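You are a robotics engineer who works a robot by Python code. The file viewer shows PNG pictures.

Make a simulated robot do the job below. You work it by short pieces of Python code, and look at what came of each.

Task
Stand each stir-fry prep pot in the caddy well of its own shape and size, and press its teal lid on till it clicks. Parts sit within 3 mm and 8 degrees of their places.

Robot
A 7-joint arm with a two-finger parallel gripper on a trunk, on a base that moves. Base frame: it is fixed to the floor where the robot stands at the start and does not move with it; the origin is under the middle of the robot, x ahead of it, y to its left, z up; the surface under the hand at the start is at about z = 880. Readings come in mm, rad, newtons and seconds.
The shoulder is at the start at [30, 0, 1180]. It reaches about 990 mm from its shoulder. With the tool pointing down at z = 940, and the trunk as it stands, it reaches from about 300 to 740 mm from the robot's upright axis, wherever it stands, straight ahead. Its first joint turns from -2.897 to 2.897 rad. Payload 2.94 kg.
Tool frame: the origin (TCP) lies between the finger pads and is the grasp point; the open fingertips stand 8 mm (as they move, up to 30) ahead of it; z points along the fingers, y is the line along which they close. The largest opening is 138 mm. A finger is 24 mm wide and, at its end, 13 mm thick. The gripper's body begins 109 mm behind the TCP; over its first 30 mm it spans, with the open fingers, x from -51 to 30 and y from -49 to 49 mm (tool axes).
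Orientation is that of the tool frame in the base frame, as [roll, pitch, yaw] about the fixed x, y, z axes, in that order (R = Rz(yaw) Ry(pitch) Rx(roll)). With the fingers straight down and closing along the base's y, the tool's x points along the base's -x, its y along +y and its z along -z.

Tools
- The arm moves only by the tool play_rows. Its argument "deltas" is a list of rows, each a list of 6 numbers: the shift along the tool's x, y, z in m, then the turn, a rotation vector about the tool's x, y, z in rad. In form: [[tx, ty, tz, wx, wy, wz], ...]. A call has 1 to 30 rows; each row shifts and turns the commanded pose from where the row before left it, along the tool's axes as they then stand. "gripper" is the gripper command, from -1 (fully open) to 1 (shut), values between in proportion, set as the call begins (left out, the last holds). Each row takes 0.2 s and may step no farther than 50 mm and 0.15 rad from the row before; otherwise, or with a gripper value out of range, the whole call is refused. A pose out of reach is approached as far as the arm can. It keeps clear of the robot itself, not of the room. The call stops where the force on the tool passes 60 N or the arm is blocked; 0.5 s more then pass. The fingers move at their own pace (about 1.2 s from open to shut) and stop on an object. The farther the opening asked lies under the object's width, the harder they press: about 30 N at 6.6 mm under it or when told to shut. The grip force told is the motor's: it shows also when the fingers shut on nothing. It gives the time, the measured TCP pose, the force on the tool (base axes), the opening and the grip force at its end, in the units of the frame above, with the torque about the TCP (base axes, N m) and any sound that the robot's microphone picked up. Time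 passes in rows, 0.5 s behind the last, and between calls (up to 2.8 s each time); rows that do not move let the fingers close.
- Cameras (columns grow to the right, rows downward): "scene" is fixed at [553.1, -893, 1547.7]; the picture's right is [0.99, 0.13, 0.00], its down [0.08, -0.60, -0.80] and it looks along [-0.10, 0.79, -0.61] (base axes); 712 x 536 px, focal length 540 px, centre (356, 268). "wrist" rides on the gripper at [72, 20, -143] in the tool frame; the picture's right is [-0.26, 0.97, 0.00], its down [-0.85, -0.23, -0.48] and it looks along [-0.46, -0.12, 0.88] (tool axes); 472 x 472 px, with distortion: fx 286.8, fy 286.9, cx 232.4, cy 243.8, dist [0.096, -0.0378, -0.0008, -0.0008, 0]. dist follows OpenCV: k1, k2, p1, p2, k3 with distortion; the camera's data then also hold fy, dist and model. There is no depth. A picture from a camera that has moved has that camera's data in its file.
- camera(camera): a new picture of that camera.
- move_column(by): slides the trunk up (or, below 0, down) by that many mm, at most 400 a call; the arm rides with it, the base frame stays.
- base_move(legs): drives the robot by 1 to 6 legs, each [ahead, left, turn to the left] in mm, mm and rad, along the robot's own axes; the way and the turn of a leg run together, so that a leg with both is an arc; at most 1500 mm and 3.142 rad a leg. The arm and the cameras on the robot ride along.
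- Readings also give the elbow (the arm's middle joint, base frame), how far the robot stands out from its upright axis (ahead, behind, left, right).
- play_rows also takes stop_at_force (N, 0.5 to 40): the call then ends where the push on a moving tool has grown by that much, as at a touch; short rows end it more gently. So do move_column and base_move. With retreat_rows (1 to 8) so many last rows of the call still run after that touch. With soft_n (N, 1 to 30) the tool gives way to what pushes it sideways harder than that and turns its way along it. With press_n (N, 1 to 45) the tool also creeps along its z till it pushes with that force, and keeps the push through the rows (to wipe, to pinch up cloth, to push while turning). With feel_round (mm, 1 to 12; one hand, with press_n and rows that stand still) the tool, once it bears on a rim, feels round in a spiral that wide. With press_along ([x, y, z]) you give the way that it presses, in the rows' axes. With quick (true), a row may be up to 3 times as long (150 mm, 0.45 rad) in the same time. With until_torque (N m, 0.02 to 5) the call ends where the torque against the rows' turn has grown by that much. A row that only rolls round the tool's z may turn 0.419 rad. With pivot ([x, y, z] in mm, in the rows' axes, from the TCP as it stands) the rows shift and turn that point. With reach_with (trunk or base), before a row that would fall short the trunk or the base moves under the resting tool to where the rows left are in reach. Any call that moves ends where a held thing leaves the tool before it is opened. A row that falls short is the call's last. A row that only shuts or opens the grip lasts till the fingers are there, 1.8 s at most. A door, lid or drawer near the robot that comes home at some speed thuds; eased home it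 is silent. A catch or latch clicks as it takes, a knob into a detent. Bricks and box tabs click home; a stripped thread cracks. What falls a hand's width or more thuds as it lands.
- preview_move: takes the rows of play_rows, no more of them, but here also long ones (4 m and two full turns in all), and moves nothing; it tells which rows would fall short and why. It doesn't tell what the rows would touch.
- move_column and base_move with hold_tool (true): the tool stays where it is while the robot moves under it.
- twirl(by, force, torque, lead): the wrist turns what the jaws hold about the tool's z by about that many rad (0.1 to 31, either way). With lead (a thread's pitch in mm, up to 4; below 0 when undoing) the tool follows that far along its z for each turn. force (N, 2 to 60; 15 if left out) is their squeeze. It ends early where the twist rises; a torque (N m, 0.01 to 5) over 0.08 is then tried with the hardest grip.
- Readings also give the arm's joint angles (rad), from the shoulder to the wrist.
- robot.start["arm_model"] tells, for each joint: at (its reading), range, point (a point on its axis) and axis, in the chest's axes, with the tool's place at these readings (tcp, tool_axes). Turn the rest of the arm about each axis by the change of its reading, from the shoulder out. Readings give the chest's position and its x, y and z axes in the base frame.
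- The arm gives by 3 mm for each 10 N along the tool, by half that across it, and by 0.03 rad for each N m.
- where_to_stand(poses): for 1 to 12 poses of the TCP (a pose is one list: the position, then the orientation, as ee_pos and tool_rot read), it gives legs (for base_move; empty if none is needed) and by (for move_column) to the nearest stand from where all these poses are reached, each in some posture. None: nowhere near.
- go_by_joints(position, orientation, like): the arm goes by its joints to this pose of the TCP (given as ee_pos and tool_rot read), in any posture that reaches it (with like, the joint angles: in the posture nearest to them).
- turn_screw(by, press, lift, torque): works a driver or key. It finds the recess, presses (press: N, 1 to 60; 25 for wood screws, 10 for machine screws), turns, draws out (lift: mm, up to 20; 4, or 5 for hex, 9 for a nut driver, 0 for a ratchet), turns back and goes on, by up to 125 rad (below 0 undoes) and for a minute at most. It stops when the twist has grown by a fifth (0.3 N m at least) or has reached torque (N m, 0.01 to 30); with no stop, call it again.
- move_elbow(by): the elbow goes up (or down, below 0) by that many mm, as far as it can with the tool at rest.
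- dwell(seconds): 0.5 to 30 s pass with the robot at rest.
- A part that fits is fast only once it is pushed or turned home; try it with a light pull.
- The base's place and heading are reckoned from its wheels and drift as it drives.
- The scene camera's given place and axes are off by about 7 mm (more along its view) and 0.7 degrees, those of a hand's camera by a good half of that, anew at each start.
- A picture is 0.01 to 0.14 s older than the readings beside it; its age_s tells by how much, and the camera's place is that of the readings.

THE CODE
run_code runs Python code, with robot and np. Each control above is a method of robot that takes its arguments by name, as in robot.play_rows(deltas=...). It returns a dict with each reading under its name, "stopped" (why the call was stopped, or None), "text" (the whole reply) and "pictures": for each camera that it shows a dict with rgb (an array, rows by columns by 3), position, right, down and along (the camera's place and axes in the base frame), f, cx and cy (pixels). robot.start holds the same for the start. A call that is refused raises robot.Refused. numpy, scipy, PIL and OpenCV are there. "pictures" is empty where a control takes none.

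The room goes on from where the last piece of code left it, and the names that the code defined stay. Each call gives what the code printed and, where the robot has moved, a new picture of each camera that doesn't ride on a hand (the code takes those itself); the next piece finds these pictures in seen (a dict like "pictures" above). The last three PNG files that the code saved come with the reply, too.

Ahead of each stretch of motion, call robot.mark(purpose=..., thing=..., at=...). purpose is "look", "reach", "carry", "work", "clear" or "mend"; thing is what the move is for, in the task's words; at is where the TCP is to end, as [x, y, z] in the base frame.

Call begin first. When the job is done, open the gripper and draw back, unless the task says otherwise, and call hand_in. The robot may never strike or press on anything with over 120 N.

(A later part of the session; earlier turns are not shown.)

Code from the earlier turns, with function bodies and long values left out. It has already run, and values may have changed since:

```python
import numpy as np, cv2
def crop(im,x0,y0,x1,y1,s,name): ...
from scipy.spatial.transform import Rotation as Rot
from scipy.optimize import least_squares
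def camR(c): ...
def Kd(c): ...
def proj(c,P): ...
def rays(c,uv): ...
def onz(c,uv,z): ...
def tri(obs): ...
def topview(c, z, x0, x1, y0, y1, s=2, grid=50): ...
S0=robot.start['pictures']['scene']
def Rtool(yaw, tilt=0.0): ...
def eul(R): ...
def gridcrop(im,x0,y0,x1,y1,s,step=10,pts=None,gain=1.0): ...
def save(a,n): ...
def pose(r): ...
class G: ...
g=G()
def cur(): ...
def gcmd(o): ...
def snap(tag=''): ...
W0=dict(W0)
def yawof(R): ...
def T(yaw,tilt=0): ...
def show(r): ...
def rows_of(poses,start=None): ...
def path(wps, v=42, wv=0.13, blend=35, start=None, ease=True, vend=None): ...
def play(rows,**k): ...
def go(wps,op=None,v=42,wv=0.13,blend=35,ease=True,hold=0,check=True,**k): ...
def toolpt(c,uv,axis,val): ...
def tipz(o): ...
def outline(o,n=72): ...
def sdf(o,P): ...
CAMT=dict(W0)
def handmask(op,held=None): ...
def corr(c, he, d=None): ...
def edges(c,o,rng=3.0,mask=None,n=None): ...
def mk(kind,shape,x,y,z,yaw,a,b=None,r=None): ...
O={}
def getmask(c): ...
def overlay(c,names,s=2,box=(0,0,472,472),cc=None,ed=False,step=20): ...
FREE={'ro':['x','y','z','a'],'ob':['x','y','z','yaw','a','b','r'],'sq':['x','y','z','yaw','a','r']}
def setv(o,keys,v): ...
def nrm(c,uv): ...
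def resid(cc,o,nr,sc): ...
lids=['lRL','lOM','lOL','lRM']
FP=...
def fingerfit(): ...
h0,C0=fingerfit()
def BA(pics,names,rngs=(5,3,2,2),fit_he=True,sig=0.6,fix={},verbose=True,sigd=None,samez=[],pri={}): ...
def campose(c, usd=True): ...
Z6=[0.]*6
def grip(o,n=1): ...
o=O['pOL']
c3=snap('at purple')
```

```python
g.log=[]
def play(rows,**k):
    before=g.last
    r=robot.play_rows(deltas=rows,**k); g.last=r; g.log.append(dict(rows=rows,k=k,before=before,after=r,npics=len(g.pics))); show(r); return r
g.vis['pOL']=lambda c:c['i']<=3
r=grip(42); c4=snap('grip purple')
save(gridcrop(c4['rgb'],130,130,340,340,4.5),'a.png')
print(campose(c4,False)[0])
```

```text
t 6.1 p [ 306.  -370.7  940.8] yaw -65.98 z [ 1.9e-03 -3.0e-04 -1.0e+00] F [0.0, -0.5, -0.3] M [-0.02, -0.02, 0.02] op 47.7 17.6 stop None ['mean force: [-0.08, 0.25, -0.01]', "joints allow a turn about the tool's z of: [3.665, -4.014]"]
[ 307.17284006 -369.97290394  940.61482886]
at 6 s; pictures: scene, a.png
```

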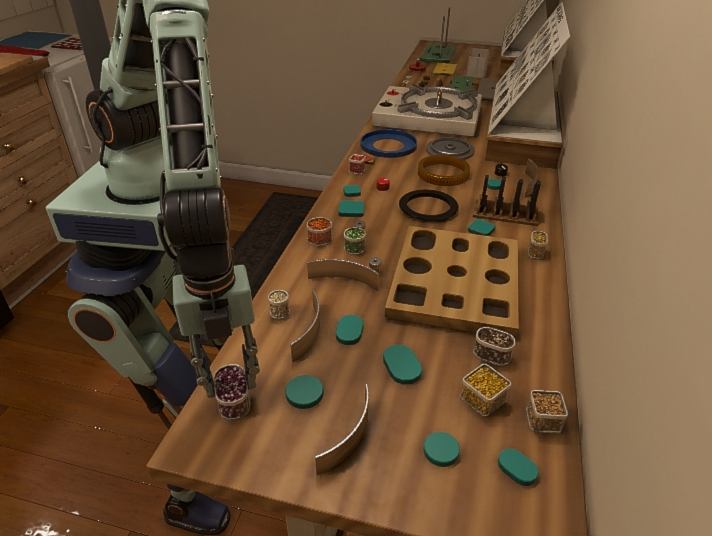

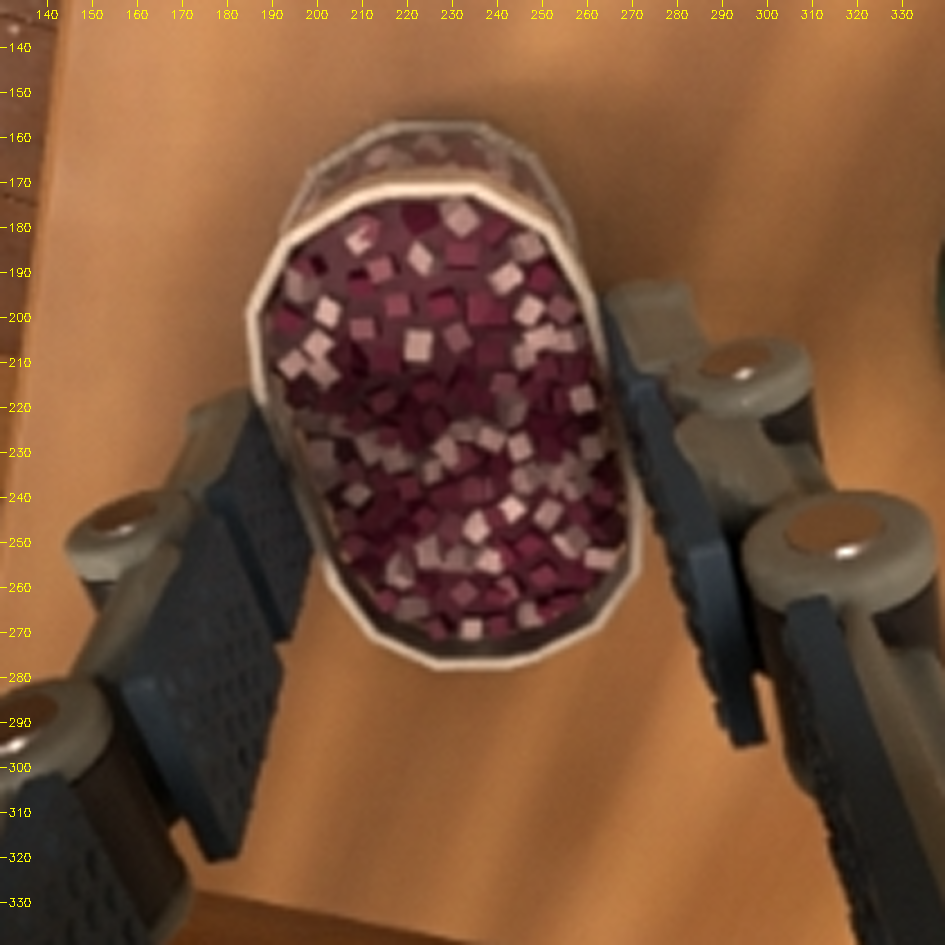

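```python
FL=np.diag([-1.,1,-1])
def handcam(c,tilt=0):
    ct=corr(CAMT,g.he); o=dict(c); M=Rot.from_euler('y',-np.radians(tilt)).as_matrix()@FL
    o['position']=M@ct['position']; o['right'],o['down'],o['along']=camR(ct)@M.T; return o
def fitobj(cc,o,keys,mask=None,rngs=(6,3,2,1.5),pri={}):
    o=dict(o)
    for rng in rngs:
        E,sc=edges(cc,o,rng,mask)
        if len(E)<8: print('few edges'); return o
        nr=nrm(cc,E); v0=np.array([o[k] for k in keys],float)
        def f(v): return np.r_[resid(cc,setv(o,keys,v),nr,sc),[(v[i]-pri[k][0])/pri[k][1] for i,k in enumerate(keys) if k in pri],(v-v0)/30]
        s=least_squares(f,v0,loss='cauchy',f_scale=max(0.5,rng/4)); o=setv(o,keys,s.x)
    o['n']=len(E); o['res']=float(np.median(np.abs(s.fun[:len(E)]))*1.48); return o
def fmt(o): return ' '.join('%s %.2f'%(k,o[k]) for k in('x','y','z','yaw','a','b','r','n','res') if k in o)
def inhand(c,o,z,yaw=0,x=0,keys=None,tilt=0,mask=None,rngs=(6,3,2,1.5),pri={}):
    h=dict(o); h.update(x=x,y=0,z=z,yaw=yaw)
    keys=keys or (['x','y','z'] if o['shape']=='ro' else ['x','y','z','yaw'])
    h=fitobj(handcam(c,tilt),h,keys,mask=mask,rngs=rngs,pri=pri); print('in hand',fmt(h)); return h
h=inhand(c4,O['pOL'],-18)
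BA(g.pics,list(O),samez=[lids],rngs=(3,2),verbose=2)
for c in g.pics[-2:]: print(c['p'],np.round(campose(c,False)[0],1),np.round(campose(c)[0],1),yawof(c['R']),yawof(campose(c,False)[1]),yawof(campose(c)[1]))
# scene camera: fit its pose to the things measured by the wrist camera
S=dict(S0); S['i']=-1; S['tag']='scene'
def fitscene(names,S,e0=np.zeros(6),rngs=(7,4,2,2)):
    e=e0.copy()
    for rng in rngs:
        cc=corr(S,e); obs=[]
        for n in names:
            E,sc=edges(cc,O[n],rng)
            if len(E)>8: obs.append((n,nrm(S,E),sc))
        def f(v):
            cc=corr(S,v); return np.concatenate([resid(cc,O[n],nr,sc)/0.8 for n,nr,sc in obs]+[v/np.array([5,5,8,.008,.008,.008])])
        s=least_squares(f,e,loss='soft_l1',x_scale=np.array([1,1,1,.001,.001,.001])); e=s.x
    print(np.round(e,4),np.median(np.abs(s.fun))*0.8*1.48); return e
names=list(O)
pp={'lRL':(304.2,390),'lOM':(349.5,328),'lOL':(402,362),'lRM':(441.5,447),'pOL':(232,382.5),'pRS':(278.5,296)}
s=least_squares(lambda v:np.concatenate([proj(corr(S,v),[O[n]['x'],O[n]['y'],O[n]['z']])[0]-pp[n] for n in pp]+[v/np.array([5,5,8,.008,.008,.008])]),np.zeros(6),x_scale=np.array([1,1,1,.001,.001,.001]))
g.se=fitscene(names,S,s.x,rngs=(3,2,2)); SC=corr(S,g.se)
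save(overlay(S,names,3.5,(190,280,600,510),cc=SC),'a.png')
save(topview(SC,905,490,800,-190,170,4),'b.png')
save(overlay(c4,[h],4.5,(130,130,340,340),cc=handcam(c4)),'c.png')
```

```text
in hand x 0.68 y -0.11 z -19.19 yaw 0.39 a 36.87 b 23.04 r 22.06 n 96.00 res 0.35
he [ 0.38  0.21 -2.49] [ 8.1  -1.79  3.75] +- [0.69 0.74 1.11] [2.04 2.32 2.45]
 pic 3 at purple [ 0.4  -0.05 -0.57] [ 0.09  0.58 -0.17] pOL:107/0.28 lRL:74/0.23
 pic 4 grip purple [-0.48  0.32  0.51] [-0.46 -0.97  0.04] lRL:95/0.21
pOL x 308.80(0.62) y -370.15(0.67) z 921.25(1.49) yaw -66.47(0.36) a 36.84(0.25) b 23.02(0.14) r 22.04(0.46)
pRS x 328.73(1.18) y -163.96(0.96) z 920.54(2.49) a 17.32(0.14)
lRL x 411.53(1.19) y -341.49(0.82) z 889.11(2.13) a 29.50(0.25)
lOM x 462.29(1.52) y -192.90(0.98) z 889.11(2.13) yaw 87.40(0.94) a 33.48(0.34) b 21.90(0.25) r 21.03(0.91)
lOL x 558.40(1.97) y -262.28(1.10) z 889.11(2.14) yaw -63.27(1.02) a 40.04(0.52) b 26.65(0.36) r 26.63(1.17)
lRM x 623.66(2.32) y -416.07(1.49) z 889.11(2.14) a 24.83(0.36)
[ 305.9 -370.9  940.6] [ 306.1 -371.5  939.1] [ 306.6 -371.1  939.5] -66.55426531170615 -66.6780631007887 -66.65395967368907
[ 306.  -370.7  940.8] [ 307.2 -370.   940.6] [ 306.6 -370.7  940.4] -65.9813075165753 -66.10722364521328 -66.13566077101878
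[ 1.6681e+00 -2.5258e+00  8.5245e+00  4.1000e-03  1.1300e-02 -8.6000e-03] 0.2966679941182781
at 6 s; pictures: a.png, b.png, c.png
```

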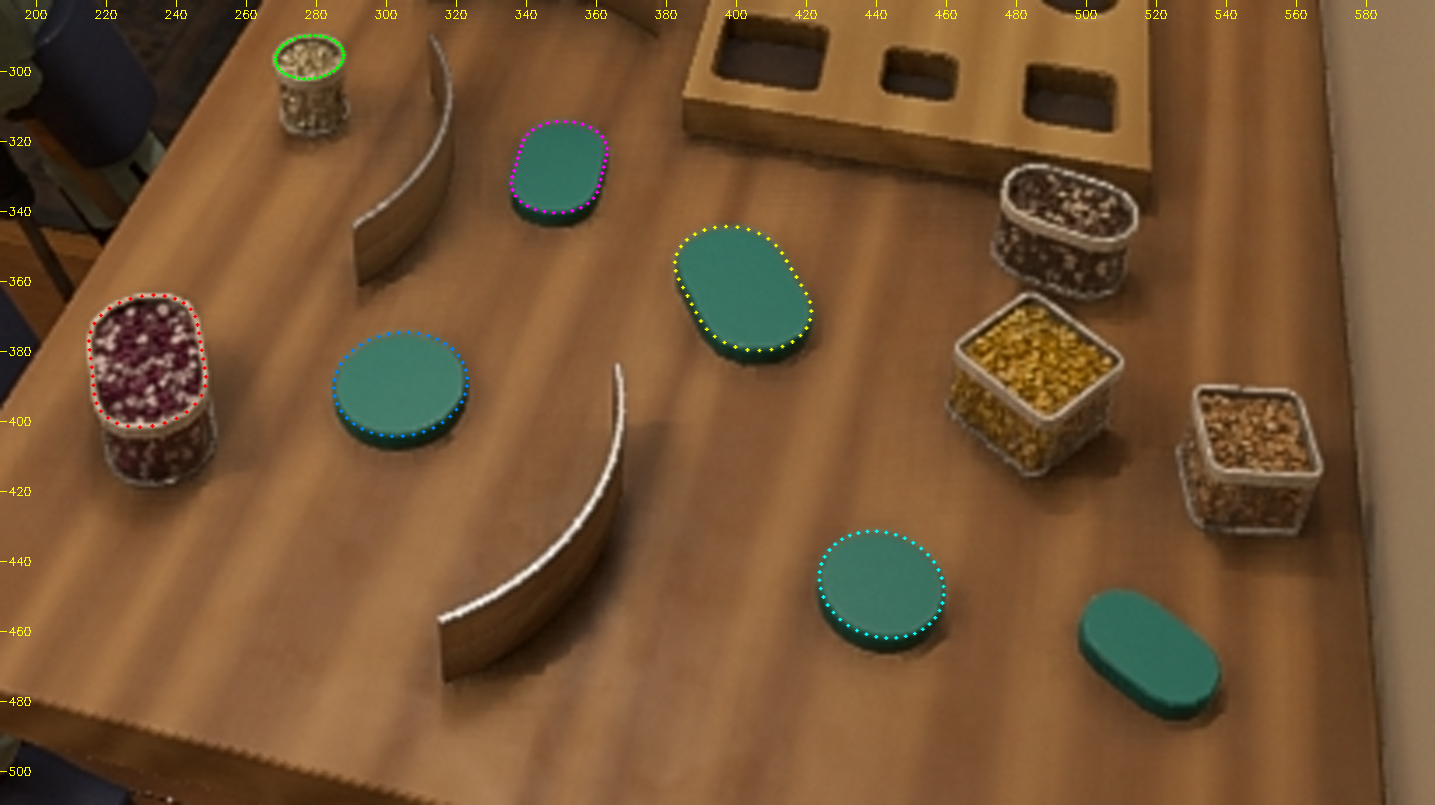

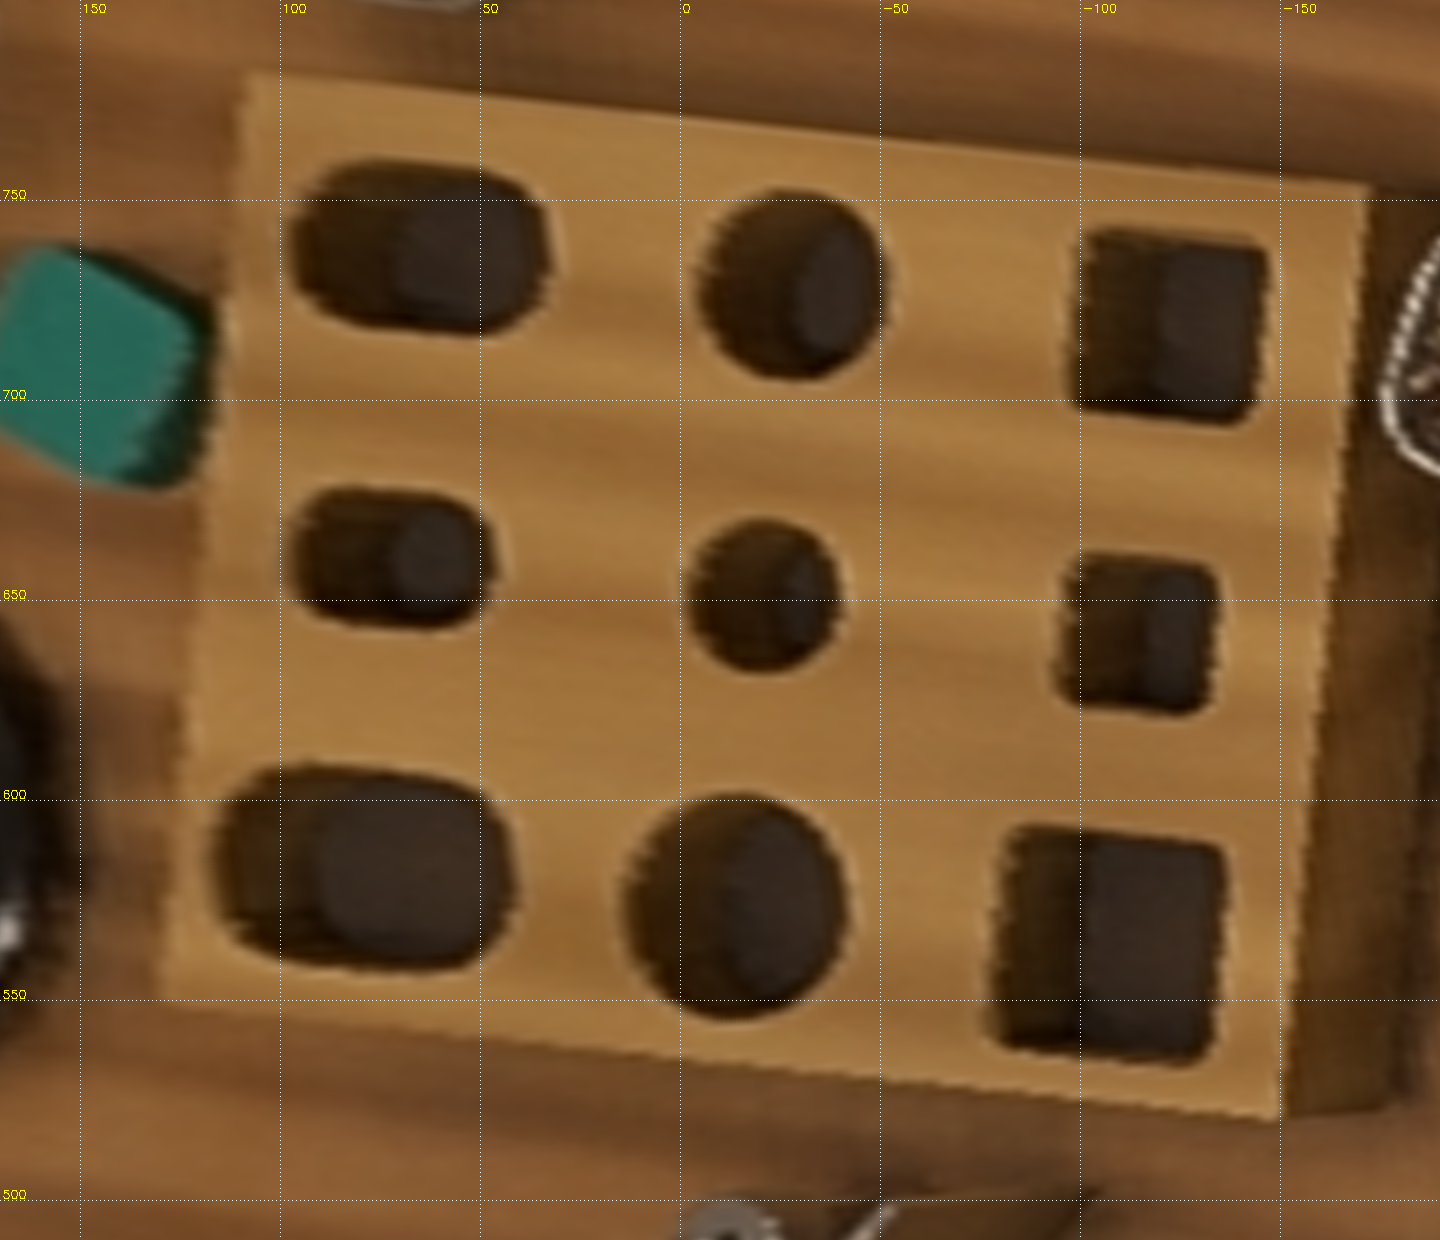

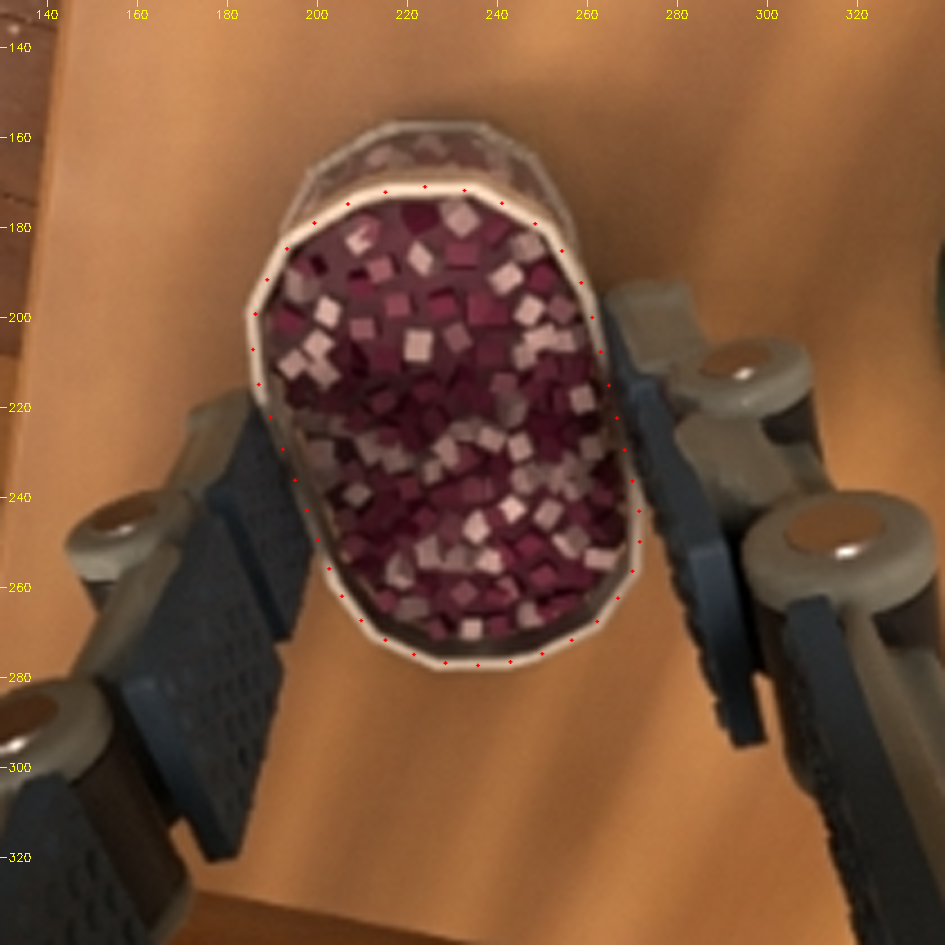

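```python
O.update(wOL=mk('well','ob',583,78.5,905,84.2,38,25.5,24),wOM=mk('well','ob',738,64,905,84.2,32.5,21.5,20),wOS=mk('well','ob',660,71.5,905,84.2,25.5,17.5,16),
 wRL=mk('well','ro',573.5,-14,905,0,28),wRM=mk('well','ro',729,-28.5,905,0,23.5),wRS=mk('well','ro',651,-21.5,905,0,19.2),
 wSL=mk('well','sq',564,-106.5,905,-5.8,28.5,r=6),wSM=mk('well','sq',718.5,-122,905,-5.8,24,r=6),wSS=mk('well','sq',641.5,-114.5,905,-5.8,19.7,r=6))
wells=[n for n in O if n[0]=='w']
W0c=corr(W0,g.he,W0['d'])
print(tri([(SC,(410.3,294.5)),(W0c,(368.5,320.5))]),tri([(SC,(452.8,300.7)),(W0c,(366.7,351))]),tri([(SC,(385.3,307.3)),(W0c,(340.5,306.5))]))
for n in wells:
    O[n]=fitobj(SC,O[n],[k for k in FREE[O[n]['shape']] if k!='z'],rngs=(3,2)); print(n,fmt(O[n]))
def at(uv,z): return onz(SC,uv,z)[0]
for n,kind,sh,uv,z,yaw,a,b,r in [('pOM','rim','ob',(495.5,338.5),921,-18,30,19,18),('pOS','rim','ob',(539.5,237),921,80,23.5,15,14),('pRL','rim','ro',(319.3,223.5),921,0,26,26,26),('pRM','rim','ro',(354.8,232.7),921,0,21.5,21.5,21.5),
   ('pSL','rim','sq',(486.8,381),921,45,27,27,5),('pSM','rim','sq',(549,402.5),921,0,22.5,22.5,5),('pSS','rim','sq',(357.5,157.5),921,0,18,18,5),
   ('lOS','lid','ob',(518.5,465),889,-45,27.5,18.5,17),('lRS','lid','ro',(494.3,182.8),889,0,20.5,20.5,20.5),('lSL','lid','sq',(351.5,207),889,5,30,30,7),('lSM','lid','sq',(481.7,226.5),889,-25,25,25,7),('lSS','lid','sq',(352,188.7),889,15,21,21,7)]:
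    P=at(uv,z); O[n]=fitobj(SC,mk(kind,sh,P[0],P[1],z,yaw,a,b,r),[k for k in FREE[sh] if k not in('z','r')],rngs=(3,2,2)); print(n,fmt(O[n]))
save(overlay(S,O,4.5,(280,130,600,345),cc=SC),'a.png')
save(overlay(S,O,7,(440,310,600,500),cc=SC),'b.png')
```

```text
(array([ 564.87072432, -107.34893805,  905.36515125]), [array([ 0.2, -0.3]), array([-0.3, -0.3])]) (array([ 642.37999809, -115.49421206,  905.78974418]), [array([-0.,  0.]), array([0., 0.])]) (array([ 521.44842289, -150.96659226,  905.077153  ]), [array([-0.1,  0.2]), array([0.2, 0.2])])
wOL x 582.80 y 79.16 z 905.00 yaw 84.43 a 38.10 b 24.94 r 23.55 n 26.00 res 0.13
wOM x 738.02 y 64.74 z 905.00 yaw 84.41 a 32.52 b 21.00 r 21.00 n 24.00 res 0.10
wOS x 660.37 y 72.00 z 905.00 yaw 84.71 a 25.65 b 17.02 r 16.19 n 24.00 res 0.08
wRL x 573.26 y -13.94 z 905.00 yaw 0.00 a 28.09 b 28.09 r 28.09 n 27.00 res 0.10
wRM x 728.58 y -28.36 z 905.00 yaw 0.00 a 23.68 b 23.68 r 23.68 n 24.00 res 0.11
wRS x 650.94 y -20.96 z 905.00 yaw 0.00 a 19.13 b 19.13 r 19.13 n 24.00 res 0.08
wSL x 563.67 y -107.11 z 905.00 yaw -6.00 a 28.31 b 28.31 r 8.88 n 35.00 res 0.10
wSM x 718.29 y -121.88 z 905.00 yaw -7.21 a 23.18 b 23.18 r 6.93 n 30.00 res 0.21
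wSS x 641.52 y -114.56 z 905.00 yaw -6.01 a 19.32 b 19.32 r 8.61 n 24.00 res 0.17
pOM x 708.29 y -217.63 z 921.00 yaw -18.72 a 30.44 b 19.31 r 18.00 n 35.00 res 0.08
pOS x 823.32 y 101.17 z 921.00 yaw 81.52 a 24.51 b 15.09 r 14.00 n 24.00 res 0.16
pRL x 357.49 y 84.07 z 921.00 yaw 0.00 a 26.28 b 26.28 r 26.28 n 24.00 res 0.16
pRM x 437.68 y 59.31 z 921.00 yaw 0.00 a 21.89 b 21.89 r 21.89 n 24.00 res 0.18
pSL x 687.82 y -314.41 z 921.00 yaw 47.03 a 26.37 b 26.37 r 5.00 n 43.00 res 0.11
pSM x 774.73 y -343.53 z 921.00 yaw 3.56 a 21.93 b 21.93 r 5.00 n 39.00 res 0.17
pSS x 397.84 y 417.48 z 921.00 yaw -12.90 a 17.59 b 17.59 r 5.00 n 22.00 res 0.17
lOS x 727.97 y -430.24 z 889.00 yaw -39.81 a 27.08 b 18.27 r 17.00 n 41.00 res 0.15
lRS x 757.12 y 397.84 z 889.00 yaw 0.00 a 18.77 b 18.77 r 18.77 n 24.00 res 0.74
lSL x 409.55 y 220.41 z 889.00 yaw 4.52 a 29.24 b 29.24 r 7.00 n 26.00 res 0.25
lSM x 712.69 y 178.16 z 889.00 yaw -29.55 a 25.03 b 25.03 r 7.00 n 24.00 res 0.21
lSS x 399.36 y 306.49 z 889.00 yaw 11.79 a 19.78 b 19.78 r 7.00 n 24.00 res 0.35
at 6 s; pictures: a.png, b.png
```

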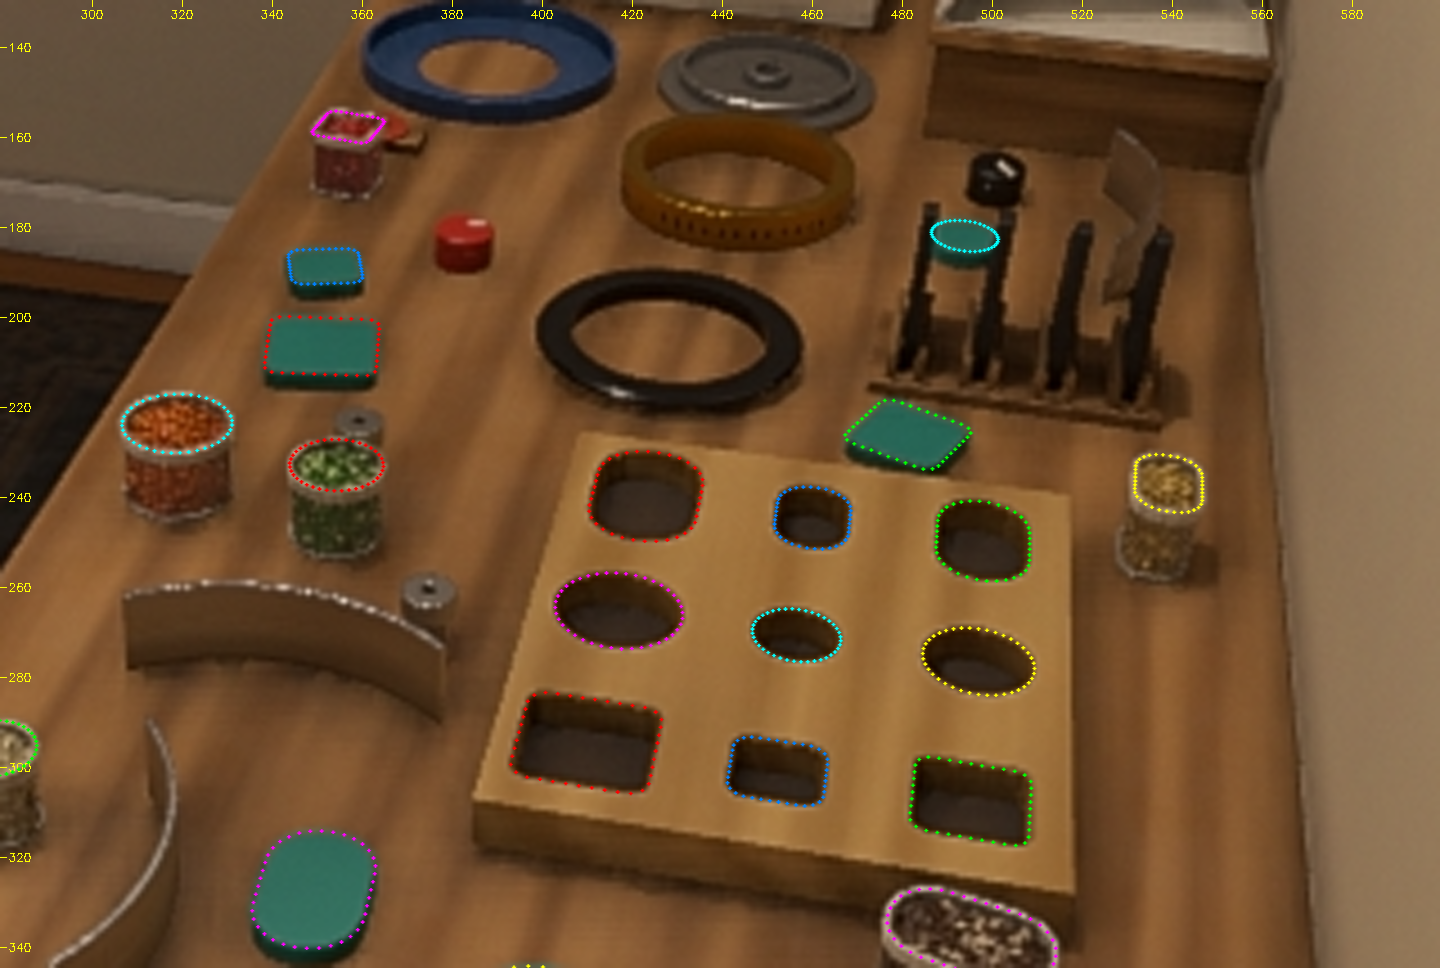

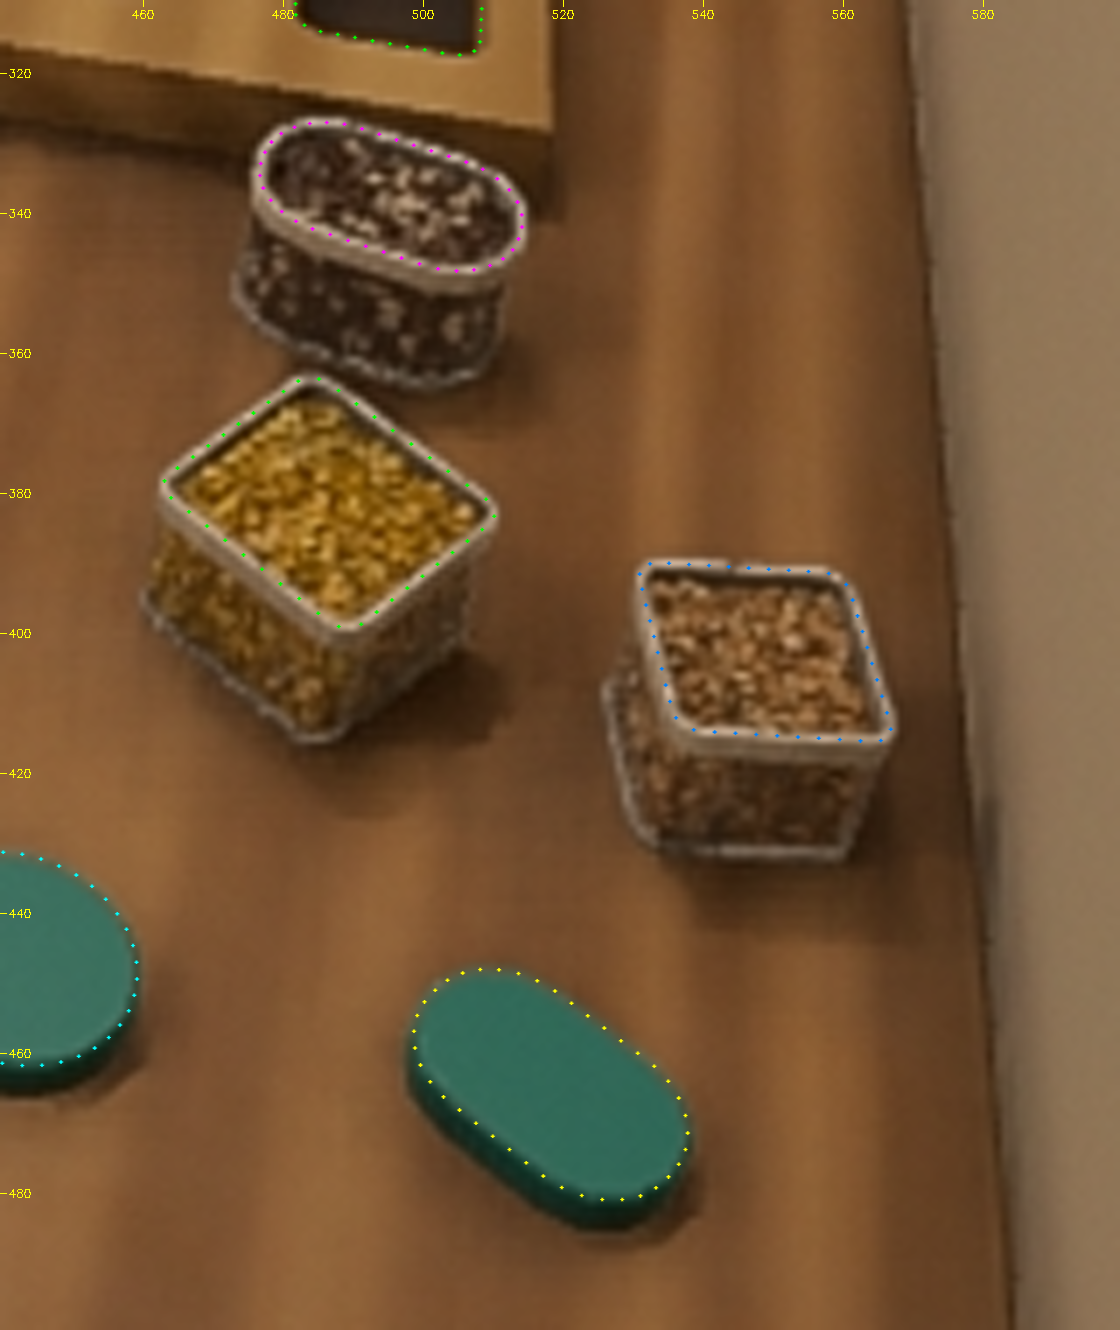

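```python
def heldmask(c,h,depth=43,grow=3,tilt=0):
    hc=handcam(c,tilt); o=dict(h); o['a']+=grow; o['b']+=grow; o['r']+=grow
    P=outline(o,40)[0]; P=np.vstack([P+[0,0,1],P-[0,0,depth]])
    m=handmask(c['open']); cv2.fillConvexPoly(m,cv2.convexHull(np.round(proj(hc,P)).astype(np.int32)),1); c['mask']=m
heldmask(c4,h)
wl=O['wOL']
robot.mark(purpose='carry',thing='large oblong prep pot (purple)',at=[wl['x'],wl['y'],945])
p,R=cur()
r=go([(p+[0,0,80],R),((wl['x']-4,wl['y']-6,1015),T(-95.7))],blend=45); c5=snap('over wOL')
h=inhand(c5,O['pOL'],-19); heldmask(c5,h)
save(overlay(c5,[n for n in O if n!='pOL']),'a.png')
```

```text
t 9.8 p [ 582.1   72.6 1012.6] yaw -96.06 z [-6.e-04  1.e-04 -1.e+00] F [-0.4, -0.2, -0.8] M [0.01, -0.01, 0.0] op 47.7 18.0 stop None ["joints allow a turn about the tool's z of: [1.745, -5.411]"]
in hand x 0.89 y -0.15 z -19.22 yaw 0.42 a 36.84 b 23.02 r 22.04 n 101.00 res 0.35
at 10 s; pictures: scene, a.png
```

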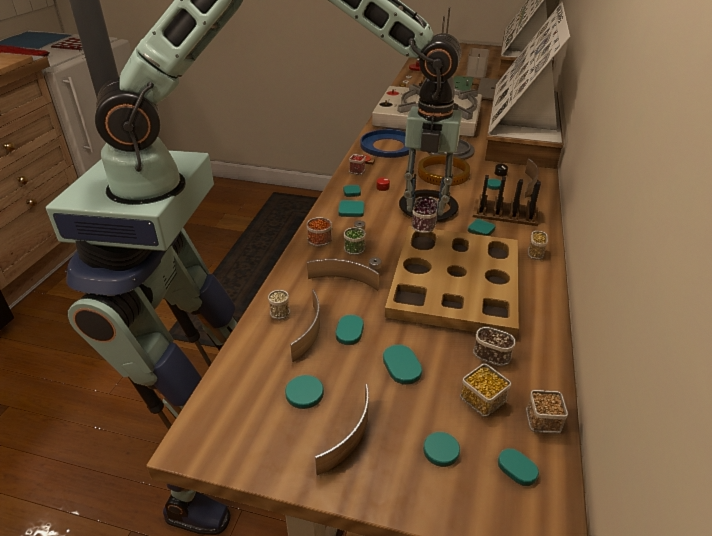

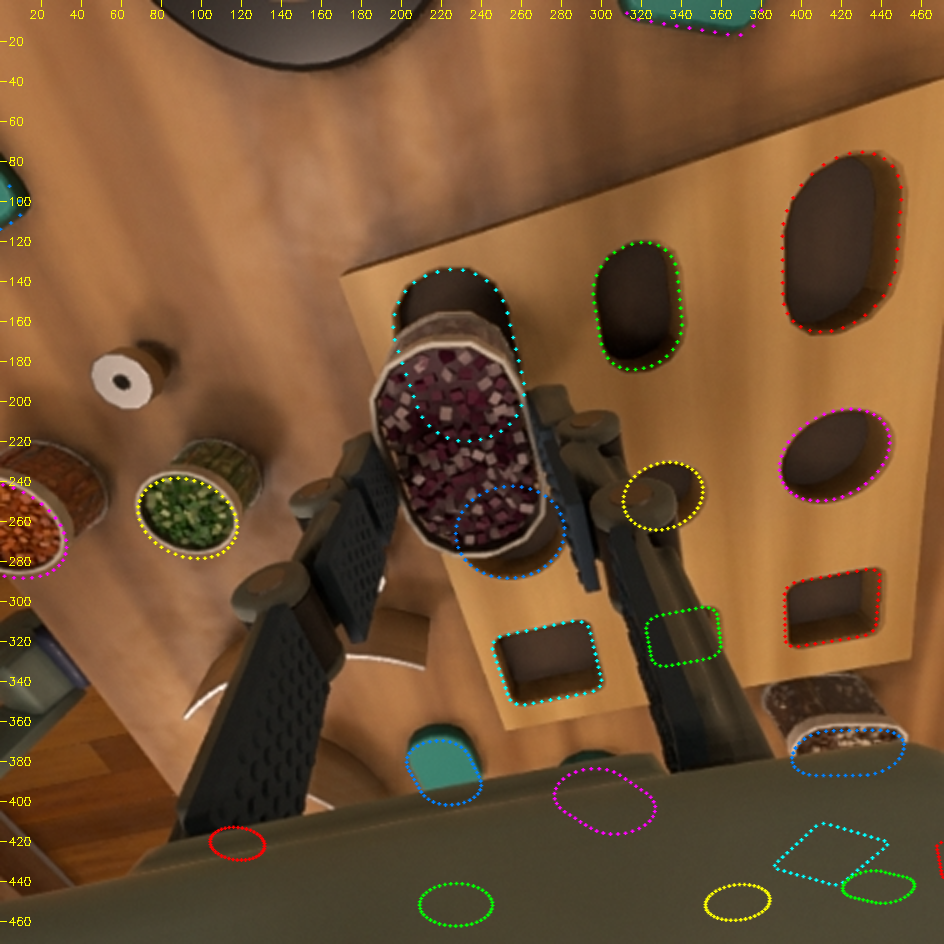

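```python
_corr=corr
def corr(c,he,d=None):
    if c.get('tag')=='sceneBA': return _corr(c,np.zeros(6),d)
    return _corr(c,he,d)
import re,types
def BA(pics,names,rngs=(5,3,2,2),fit_he=True,sig=0.6,fix={},verbose=True,sigd=None,samez=None,pri={},pr=None):
    sigd=g.sigd if sigd is None else sigd
    if samez is None: samez=[[n for n in names if n[0]=='w'],[n for n in names if n[0]=='l']]
    keys={n:[k for k in FREE[O[n]['shape']] if k not in fix.get(n,fix.get('*',[]))] for n in names}
    off={};N=6
    for j,c in enumerate(pics): c.setdefault('d',np.zeros(6)); off[j]=N; N+=6
    for n in names: off[n]=N; N+=len(keys[n])
    O0={n:dict(O[n]) for n in names}
    ep=np.array([.01]*3+[1e-5]*3)
    for rng in rngs:
        obs=[]
        for j,c in enumerate(pics):
            cc=corr(c,g.he,c['d'])
            for n in names:
                if (n in g.vis and not g.vis[n](c)) or n in c.get('skip',[]): continue
                E,sc=edges(cc,O[n],rng,getmask(c))
                if len(E)>=10: obs.append((j,n,nrm(c,E),sc))
        for it in range(3):
            H=np.zeros((N,N)); b=np.zeros(N); st=[]; cams={}
            for j,c in enumerate(pics):
                cams[j]=[corr(c,g.he,c['d'])]+[corr(c,g.he,c['d']+np.eye(6)[k]*ep[k]) for k in range(6)]
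            for j,n,nr,sc in obs:
                o=O[n]; r=resid(cams[j][0],o,nr,sc); v=np.array([o[k] for k in keys[n]],float)
                Jc=np.array([(resid(cams[j][k+1],o,nr,sc)-r)/ep[k] for k in range(6)]).T
                Jo=np.array([(resid(cams[j][0],setv(o,keys[n],v-0.01*e),nr,sc)-r)/-0.01 for e in np.eye(len(v))]).reshape(len(v),len(r)).T
                J=np.c_[Jc*(fit_he and pics[j]['tag']!='sceneBA'),Jc,Jo]; ix=np.r_[0:6,off[j]:off[j]+6,off[n]:off[n]+len(v)]
                k=max(0.5,rng/3 if it<2 else 0.5); wt=1/(1+(r/k)**2)/sig**2*min(1,30/len(r))
                H[np.ix_(ix,ix)]+=J.T@(J*wt[:,None]); b[ix]+=J.T@(wt*r); st.append((pics[j]['i'],n,len(r),np.median(np.abs(r))*1.48))
            H[:6,:6]+=g.Hhe; b[:6]+=g.Hhe@(g.he-g.he0)*fit_he
            for j,c in enumerate(pics):
                ix=np.arange(off[j],off[j]+6); sd_=c.get('sigd',sigd); H[ix,ix]+=1/sd_**2; b[ix]+=c['d']/sd_**2
            for n in names:
                for k,kk in enumerate(keys[n]):
                    m,s_=pri.get(n,{}).get(kk,(O0[n][kk],3 if kk=='r' else 15)); H[off[n]+k,off[n]+k]+=1/s_**2; b[off[n]+k]+=(O[n][kk]-m)/s_**2
            for grp,key in [(q,'z') for q in samez]+[([n for n in names if n[0]=='w' and n[1]==s],'yaw') for s in 'OS']:
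                grp=[n for n in grp if n in names and key in keys[n]]
                for n,m in zip(grp[:-1],grp[1:]):
                    i1,i2=off[n]+keys[n].index(key),off[m]+keys[m].index(key); w_=1/0.1**2; dz=O[n][key]-O[m][key]
                    H[i1,i1]+=w_;H[i2,i2]+=w_;H[i1,i2]-=w_;H[i2,i1]-=w_; b[i1]+=w_*dz; b[i2]-=w_*dz
            dx=-np.linalg.solve(H,b)
            if fit_he: g.he=g.he+dx[:6]
            for j,c in enumerate(pics): c['d']=c['d']+dx[off[j]:off[j]+6]
            for n in names:
                O[n]=setv(O[n],keys[n],np.array([O[n][k] for k in keys[n]])+dx[off[n]:off[n]+len(keys[n])])
                if 'r' in keys[n]: O[n]['r']=max(2,min(O[n]['r'],O[n]['b']-0.02))
    sd=np.sqrt(np.diag(np.linalg.inv(H)))
    if verbose:
        if fit_he: print('he',np.round(g.he[:3],2),np.round(g.he[3:]*1e3,2),'+-',np.round(sd[:3],2),np.round(sd[3:6]*1e3,2))
        for c in pics[-(1 if verbose is True else verbose):]: print(' pic',c['i'],c['tag'],np.round(c['d'][:3],2),np.round(c['d'][3:]*1e3,2),' '.join('%s:%d/%.2f'%s[1:] for s in st if s[0]==c['i']))
        for n in (names if pr is None else pr):
            if keys[n]: print(n,' '.join('%s %.2f(%.2f)'%(k,O[n][k],sd[off[n]+i]) for i,k in enumerate(keys[n])))
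def handmask(op,held=None):
    m=np.zeros((472,472),np.uint8)
    cv2.fillPoly(m,[np.array([[0,445],[70,422],[230,388],[325,375],[340,381],[455,370],[472,372],[472,472],[0,472]])],1)
    tz=tipz(op); h=op/2
    for s in(-1,1):
        for (y0,y1,z0,y2,y3,z1,xw) in [(h,h+14,tz+1,h,h+15,tz-30,12.5),(h,h+23,tz-26,h,h+27,tz-78,13.5),(h,h+22,tz-75,0.3*h+20,0.3*h+38,-109,12)]:
            P=np.array([[x,s*y,z] for x in(-xw,xw) for y,z in[(y0,z0),(y1,z0),(y2,z1),(y3,z1)]])
            uv=proj(corr(CAMT,g.he),P); cv2.fillConvexPoly(m,cv2.convexHull(np.round(uv).astype(np.int32)),1)
    return cv2.dilate(m,np.ones((5,5),np.uint8))
def tipz(o): return float(np.interp(o,[0,30,48,66,85,110,138],[30,30,29.3,27.8,25.2,19.5,8]))
for c in g.pics: c.pop('mask',None)
heldmask(c4,h); heldmask(c5,h)
SB=dict(S0); SB.update(tag='sceneBA',i=-1,d=g.se.copy(),sigd=np.array([5,5,8,.008,.008,.008]),mask=np.zeros((536,712),np.uint8),skip=['lRS'],stand=0)
BA([SB]+g.pics,list(O),rngs=(4,3,2),verbose=8)
def cp(c): 
    p,R=campose(c); print('reading',c['p'],'%.2f'%yawof(c['R']),'cam',np.round(campose(c,False)[0],1),'fit',np.round(p,2),'%.2f'%yawof(R),np.round(R[:,2],4)); return p,R
cp(c5)
def dim(c):
    d=dict(c); d['rgb']=(c['rgb']*(1-0.35*getmask(c))[...,None]).astype(np.uint8); return d
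save(overlay(dim(c5),[n for n in O if n!='pOL']),'a.png')
save(overlay(c5,wells,5,(170,60,460,240)),'b.png')
```

```text
he [ 0.84 -0.11 -2.58] [ 6.19 -2.97  4.79] +- [0.54 0.62 0.99] [1.36 1.36 1.32]
 pic -1 sceneBA [ 7.4  -0.44  5.15] [ 6.25  6.38 -5.9 ] pOL:42/0.15 pRS:24/0.18 lRL:39/0.39 lOM:31/0.21 lOL:42/0.15 lRM:38/0.13 wOL:26/0.14 wOM:24/0.18 wOS:24/0.28 wRL:27/0.17 wRM:24/0.24 wRS:24/0.08 wSL:35/0.16 wSM:30/0.27 wSS:24/0.18 pOM:35/0.09 pOS:24/0.13 pRL:24/0.16 pRM:24/0.20 pSL:43/0.08 pSM:38/0.16 pSS:23/0.19 lOS:41/0.14 lSL:26/0.23 lSM:24/0.37 lSS:24/0.38
 pic 0 start [0.04 0.04 0.12] [-0.57  0.21  0.17] pOL:46/0.22 pRS:27/0.11 lRL:35/0.17 lOM:37/0.20 lOL:38/0.19 lRM:24/0.30 wRL:11/0.23 wSL:39/0.15 wSM:12/0.14 wSS:24/0.16
 pic 1 way [-0.23 -0.75 -0.21] [ 1.61 -0.19 -0.47] pOL:61/0.26 pRS:50/0.07 lRL:23/0.17 lOM:65/0.22 lOL:38/0.19 pSL:10/0.09
 pic 2 hover purple [0.43 0.05 0.09] [-0.08  0.56  0.08] pOL:90/0.22 lRL:61/0.22
 pic 3 at purple [ 0.48 -0.05 -0.39] [ 0.11  0.55 -0.14] pOL:107/0.28 lRL:82/0.24
 pic 4 grip purple [-0.42  0.31  0.63] [-0.45 -1.    0.04] lRL:101/0.25
 pic 5 over wOL [-0.03  0.3  -0.28] [-0.66 -0.26  0.35] lOM:21/0.24 wOL:32/0.44 wOM:90/0.32 wOS:66/0.28 wRL:17/0.24 wRM:59/0.26 wSL:43/0.19 wSM:55/0.67 pOM:11/0.15 pRL:31/0.10 pRM:52/0.08 lSM:29/0.30
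pOL x 309.18(0.47) y -370.41(0.50) z 920.65(1.13) yaw -66.54(0.32) a 36.96(0.19) b 23.09(0.10) r 22.09(0.43)
pRS x 328.81(0.53) y -164.18(0.55) z 921.15(1.19) a 17.27(0.09)
lRL x 412.21(0.49) y -341.84(0.48) z 888.42(1.13) a 29.55(0.09)
lOM x 463.15(0.52) y -192.88(0.54) z 888.41(1.13) yaw 87.16(0.75) a 33.66(0.27) b 21.96(0.16) r 21.19(0.76)
lOL x 559.89(0.59) y -262.62(0.58) z 888.40(1.13) yaw -63.61(0.76) a 40.21(0.41) b 26.41(0.23) r 26.16(1.01)
lRM x 625.37(0.71) y -417.25(0.65) z 888.40(1.14) a 24.61(0.16)
wOL x 583.46(0.69) y 78.58(0.83) z 905.90(1.14) yaw 84.34(0.48) a 38.71(0.55) b 24.88(0.25) r 23.46(0.80)
wOM x 738.03(0.78) y 62.80(0.76) z 905.91(1.14) yaw 84.34(0.48) a 33.19(0.31) b 20.62(0.15) r 20.60(0.78)
wOS x 660.71(0.71) y 70.44(0.72) z 905.93(1.14) yaw 84.34(0.48) a 26.83(0.31) b 16.78(0.15) r 16.44(0.81)
wRL x 574.03(0.66) y -15.52(0.70) z 905.96(1.13) a 28.22(0.28)
wRM x 729.49(0.73) y -30.52(0.72) z 905.94(1.14) a 24.12(0.13)
wRS x 651.72(0.77) y -22.67(0.86) z 905.91(1.14) a 19.15(0.32)
wSL x 564.66(0.59) y -108.45(0.61) z 905.88(1.14) yaw -5.74(0.46) a 28.53(0.14) r 8.77(0.92)
wSM x 719.28(0.69) y -123.91(0.73) z 905.85(1.14) yaw -5.74(0.46) a 23.49(0.15) r 7.28(1.02)
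wSS x 642.39(0.69) y -116.40(0.70) z 905.84(1.15) yaw -5.74(0.47) a 19.40(0.23) r 8.83(1.28)
pOM x 710.03(0.74) y -217.64(0.76) z 919.78(1.20) yaw -19.38(1.51) a 30.57(0.50) b 19.36(0.40) r 18.03(1.39)
pOS x 824.10(3.43) y 100.42(12.37) z 920.84(7.87) yaw 81.72(2.52) a 24.77(1.19) b 15.13(0.44) r 14.64(2.24)
pRL x 356.82(0.80) y 86.59(0.72) z 920.60(1.16) a 26.23(0.23)
pRM x 437.94(0.71) y 61.11(0.67) z 920.41(1.16) a 21.77(0.11)
pSL x 689.73(0.77) y -314.66(0.74) z 919.66(1.22) yaw 47.15(0.87) a 26.47(0.19) r 5.91(1.42)
pSM x 776.36(3.88) y -345.18(9.54) z 920.87(10.96) yaw 3.57(1.16) a 22.00(0.44) r 6.16(1.34)
pSS x 397.20(2.07) y 417.86(13.47) z 922.70(6.52) yaw -13.03(4.53) a 17.61(0.55) r 6.30(2.54)
lOS x 729.78(0.86) y -431.54(0.77) z 888.41(1.14) yaw -40.04(1.66) a 27.42(0.44) b 18.37(0.31) r 18.05(1.28)
lRS x 757.12(15.00) y 397.84(15.00) z 888.41(1.14) a 18.77(15.00)
lSL x 408.90(0.94) y 223.35(1.47) z 888.42(1.15) yaw 4.84(1.82) a 29.48(0.39) r 8.56(2.29)
lSM x 713.48(0.88) y 178.87(0.94) z 888.42(1.15) yaw -27.02(0.42) a 25.04(0.41) r 9.06(0.79)
lSS x 398.40(1.07) y 310.30(1.77) z 888.42(1.16) yaw 11.93(3.55) a 19.93(0.45) r 7.74(2.47)
reading [ 582.1   72.6 1012.6] -96.06 cam [ 581.5   73.  1011.6] fit [ 581.36   72.8  1012.07] -96.08 [-1.5e-03 -5.0e-04 -1.0e+00]
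at 10 s; pictures: a.png, b.png
```

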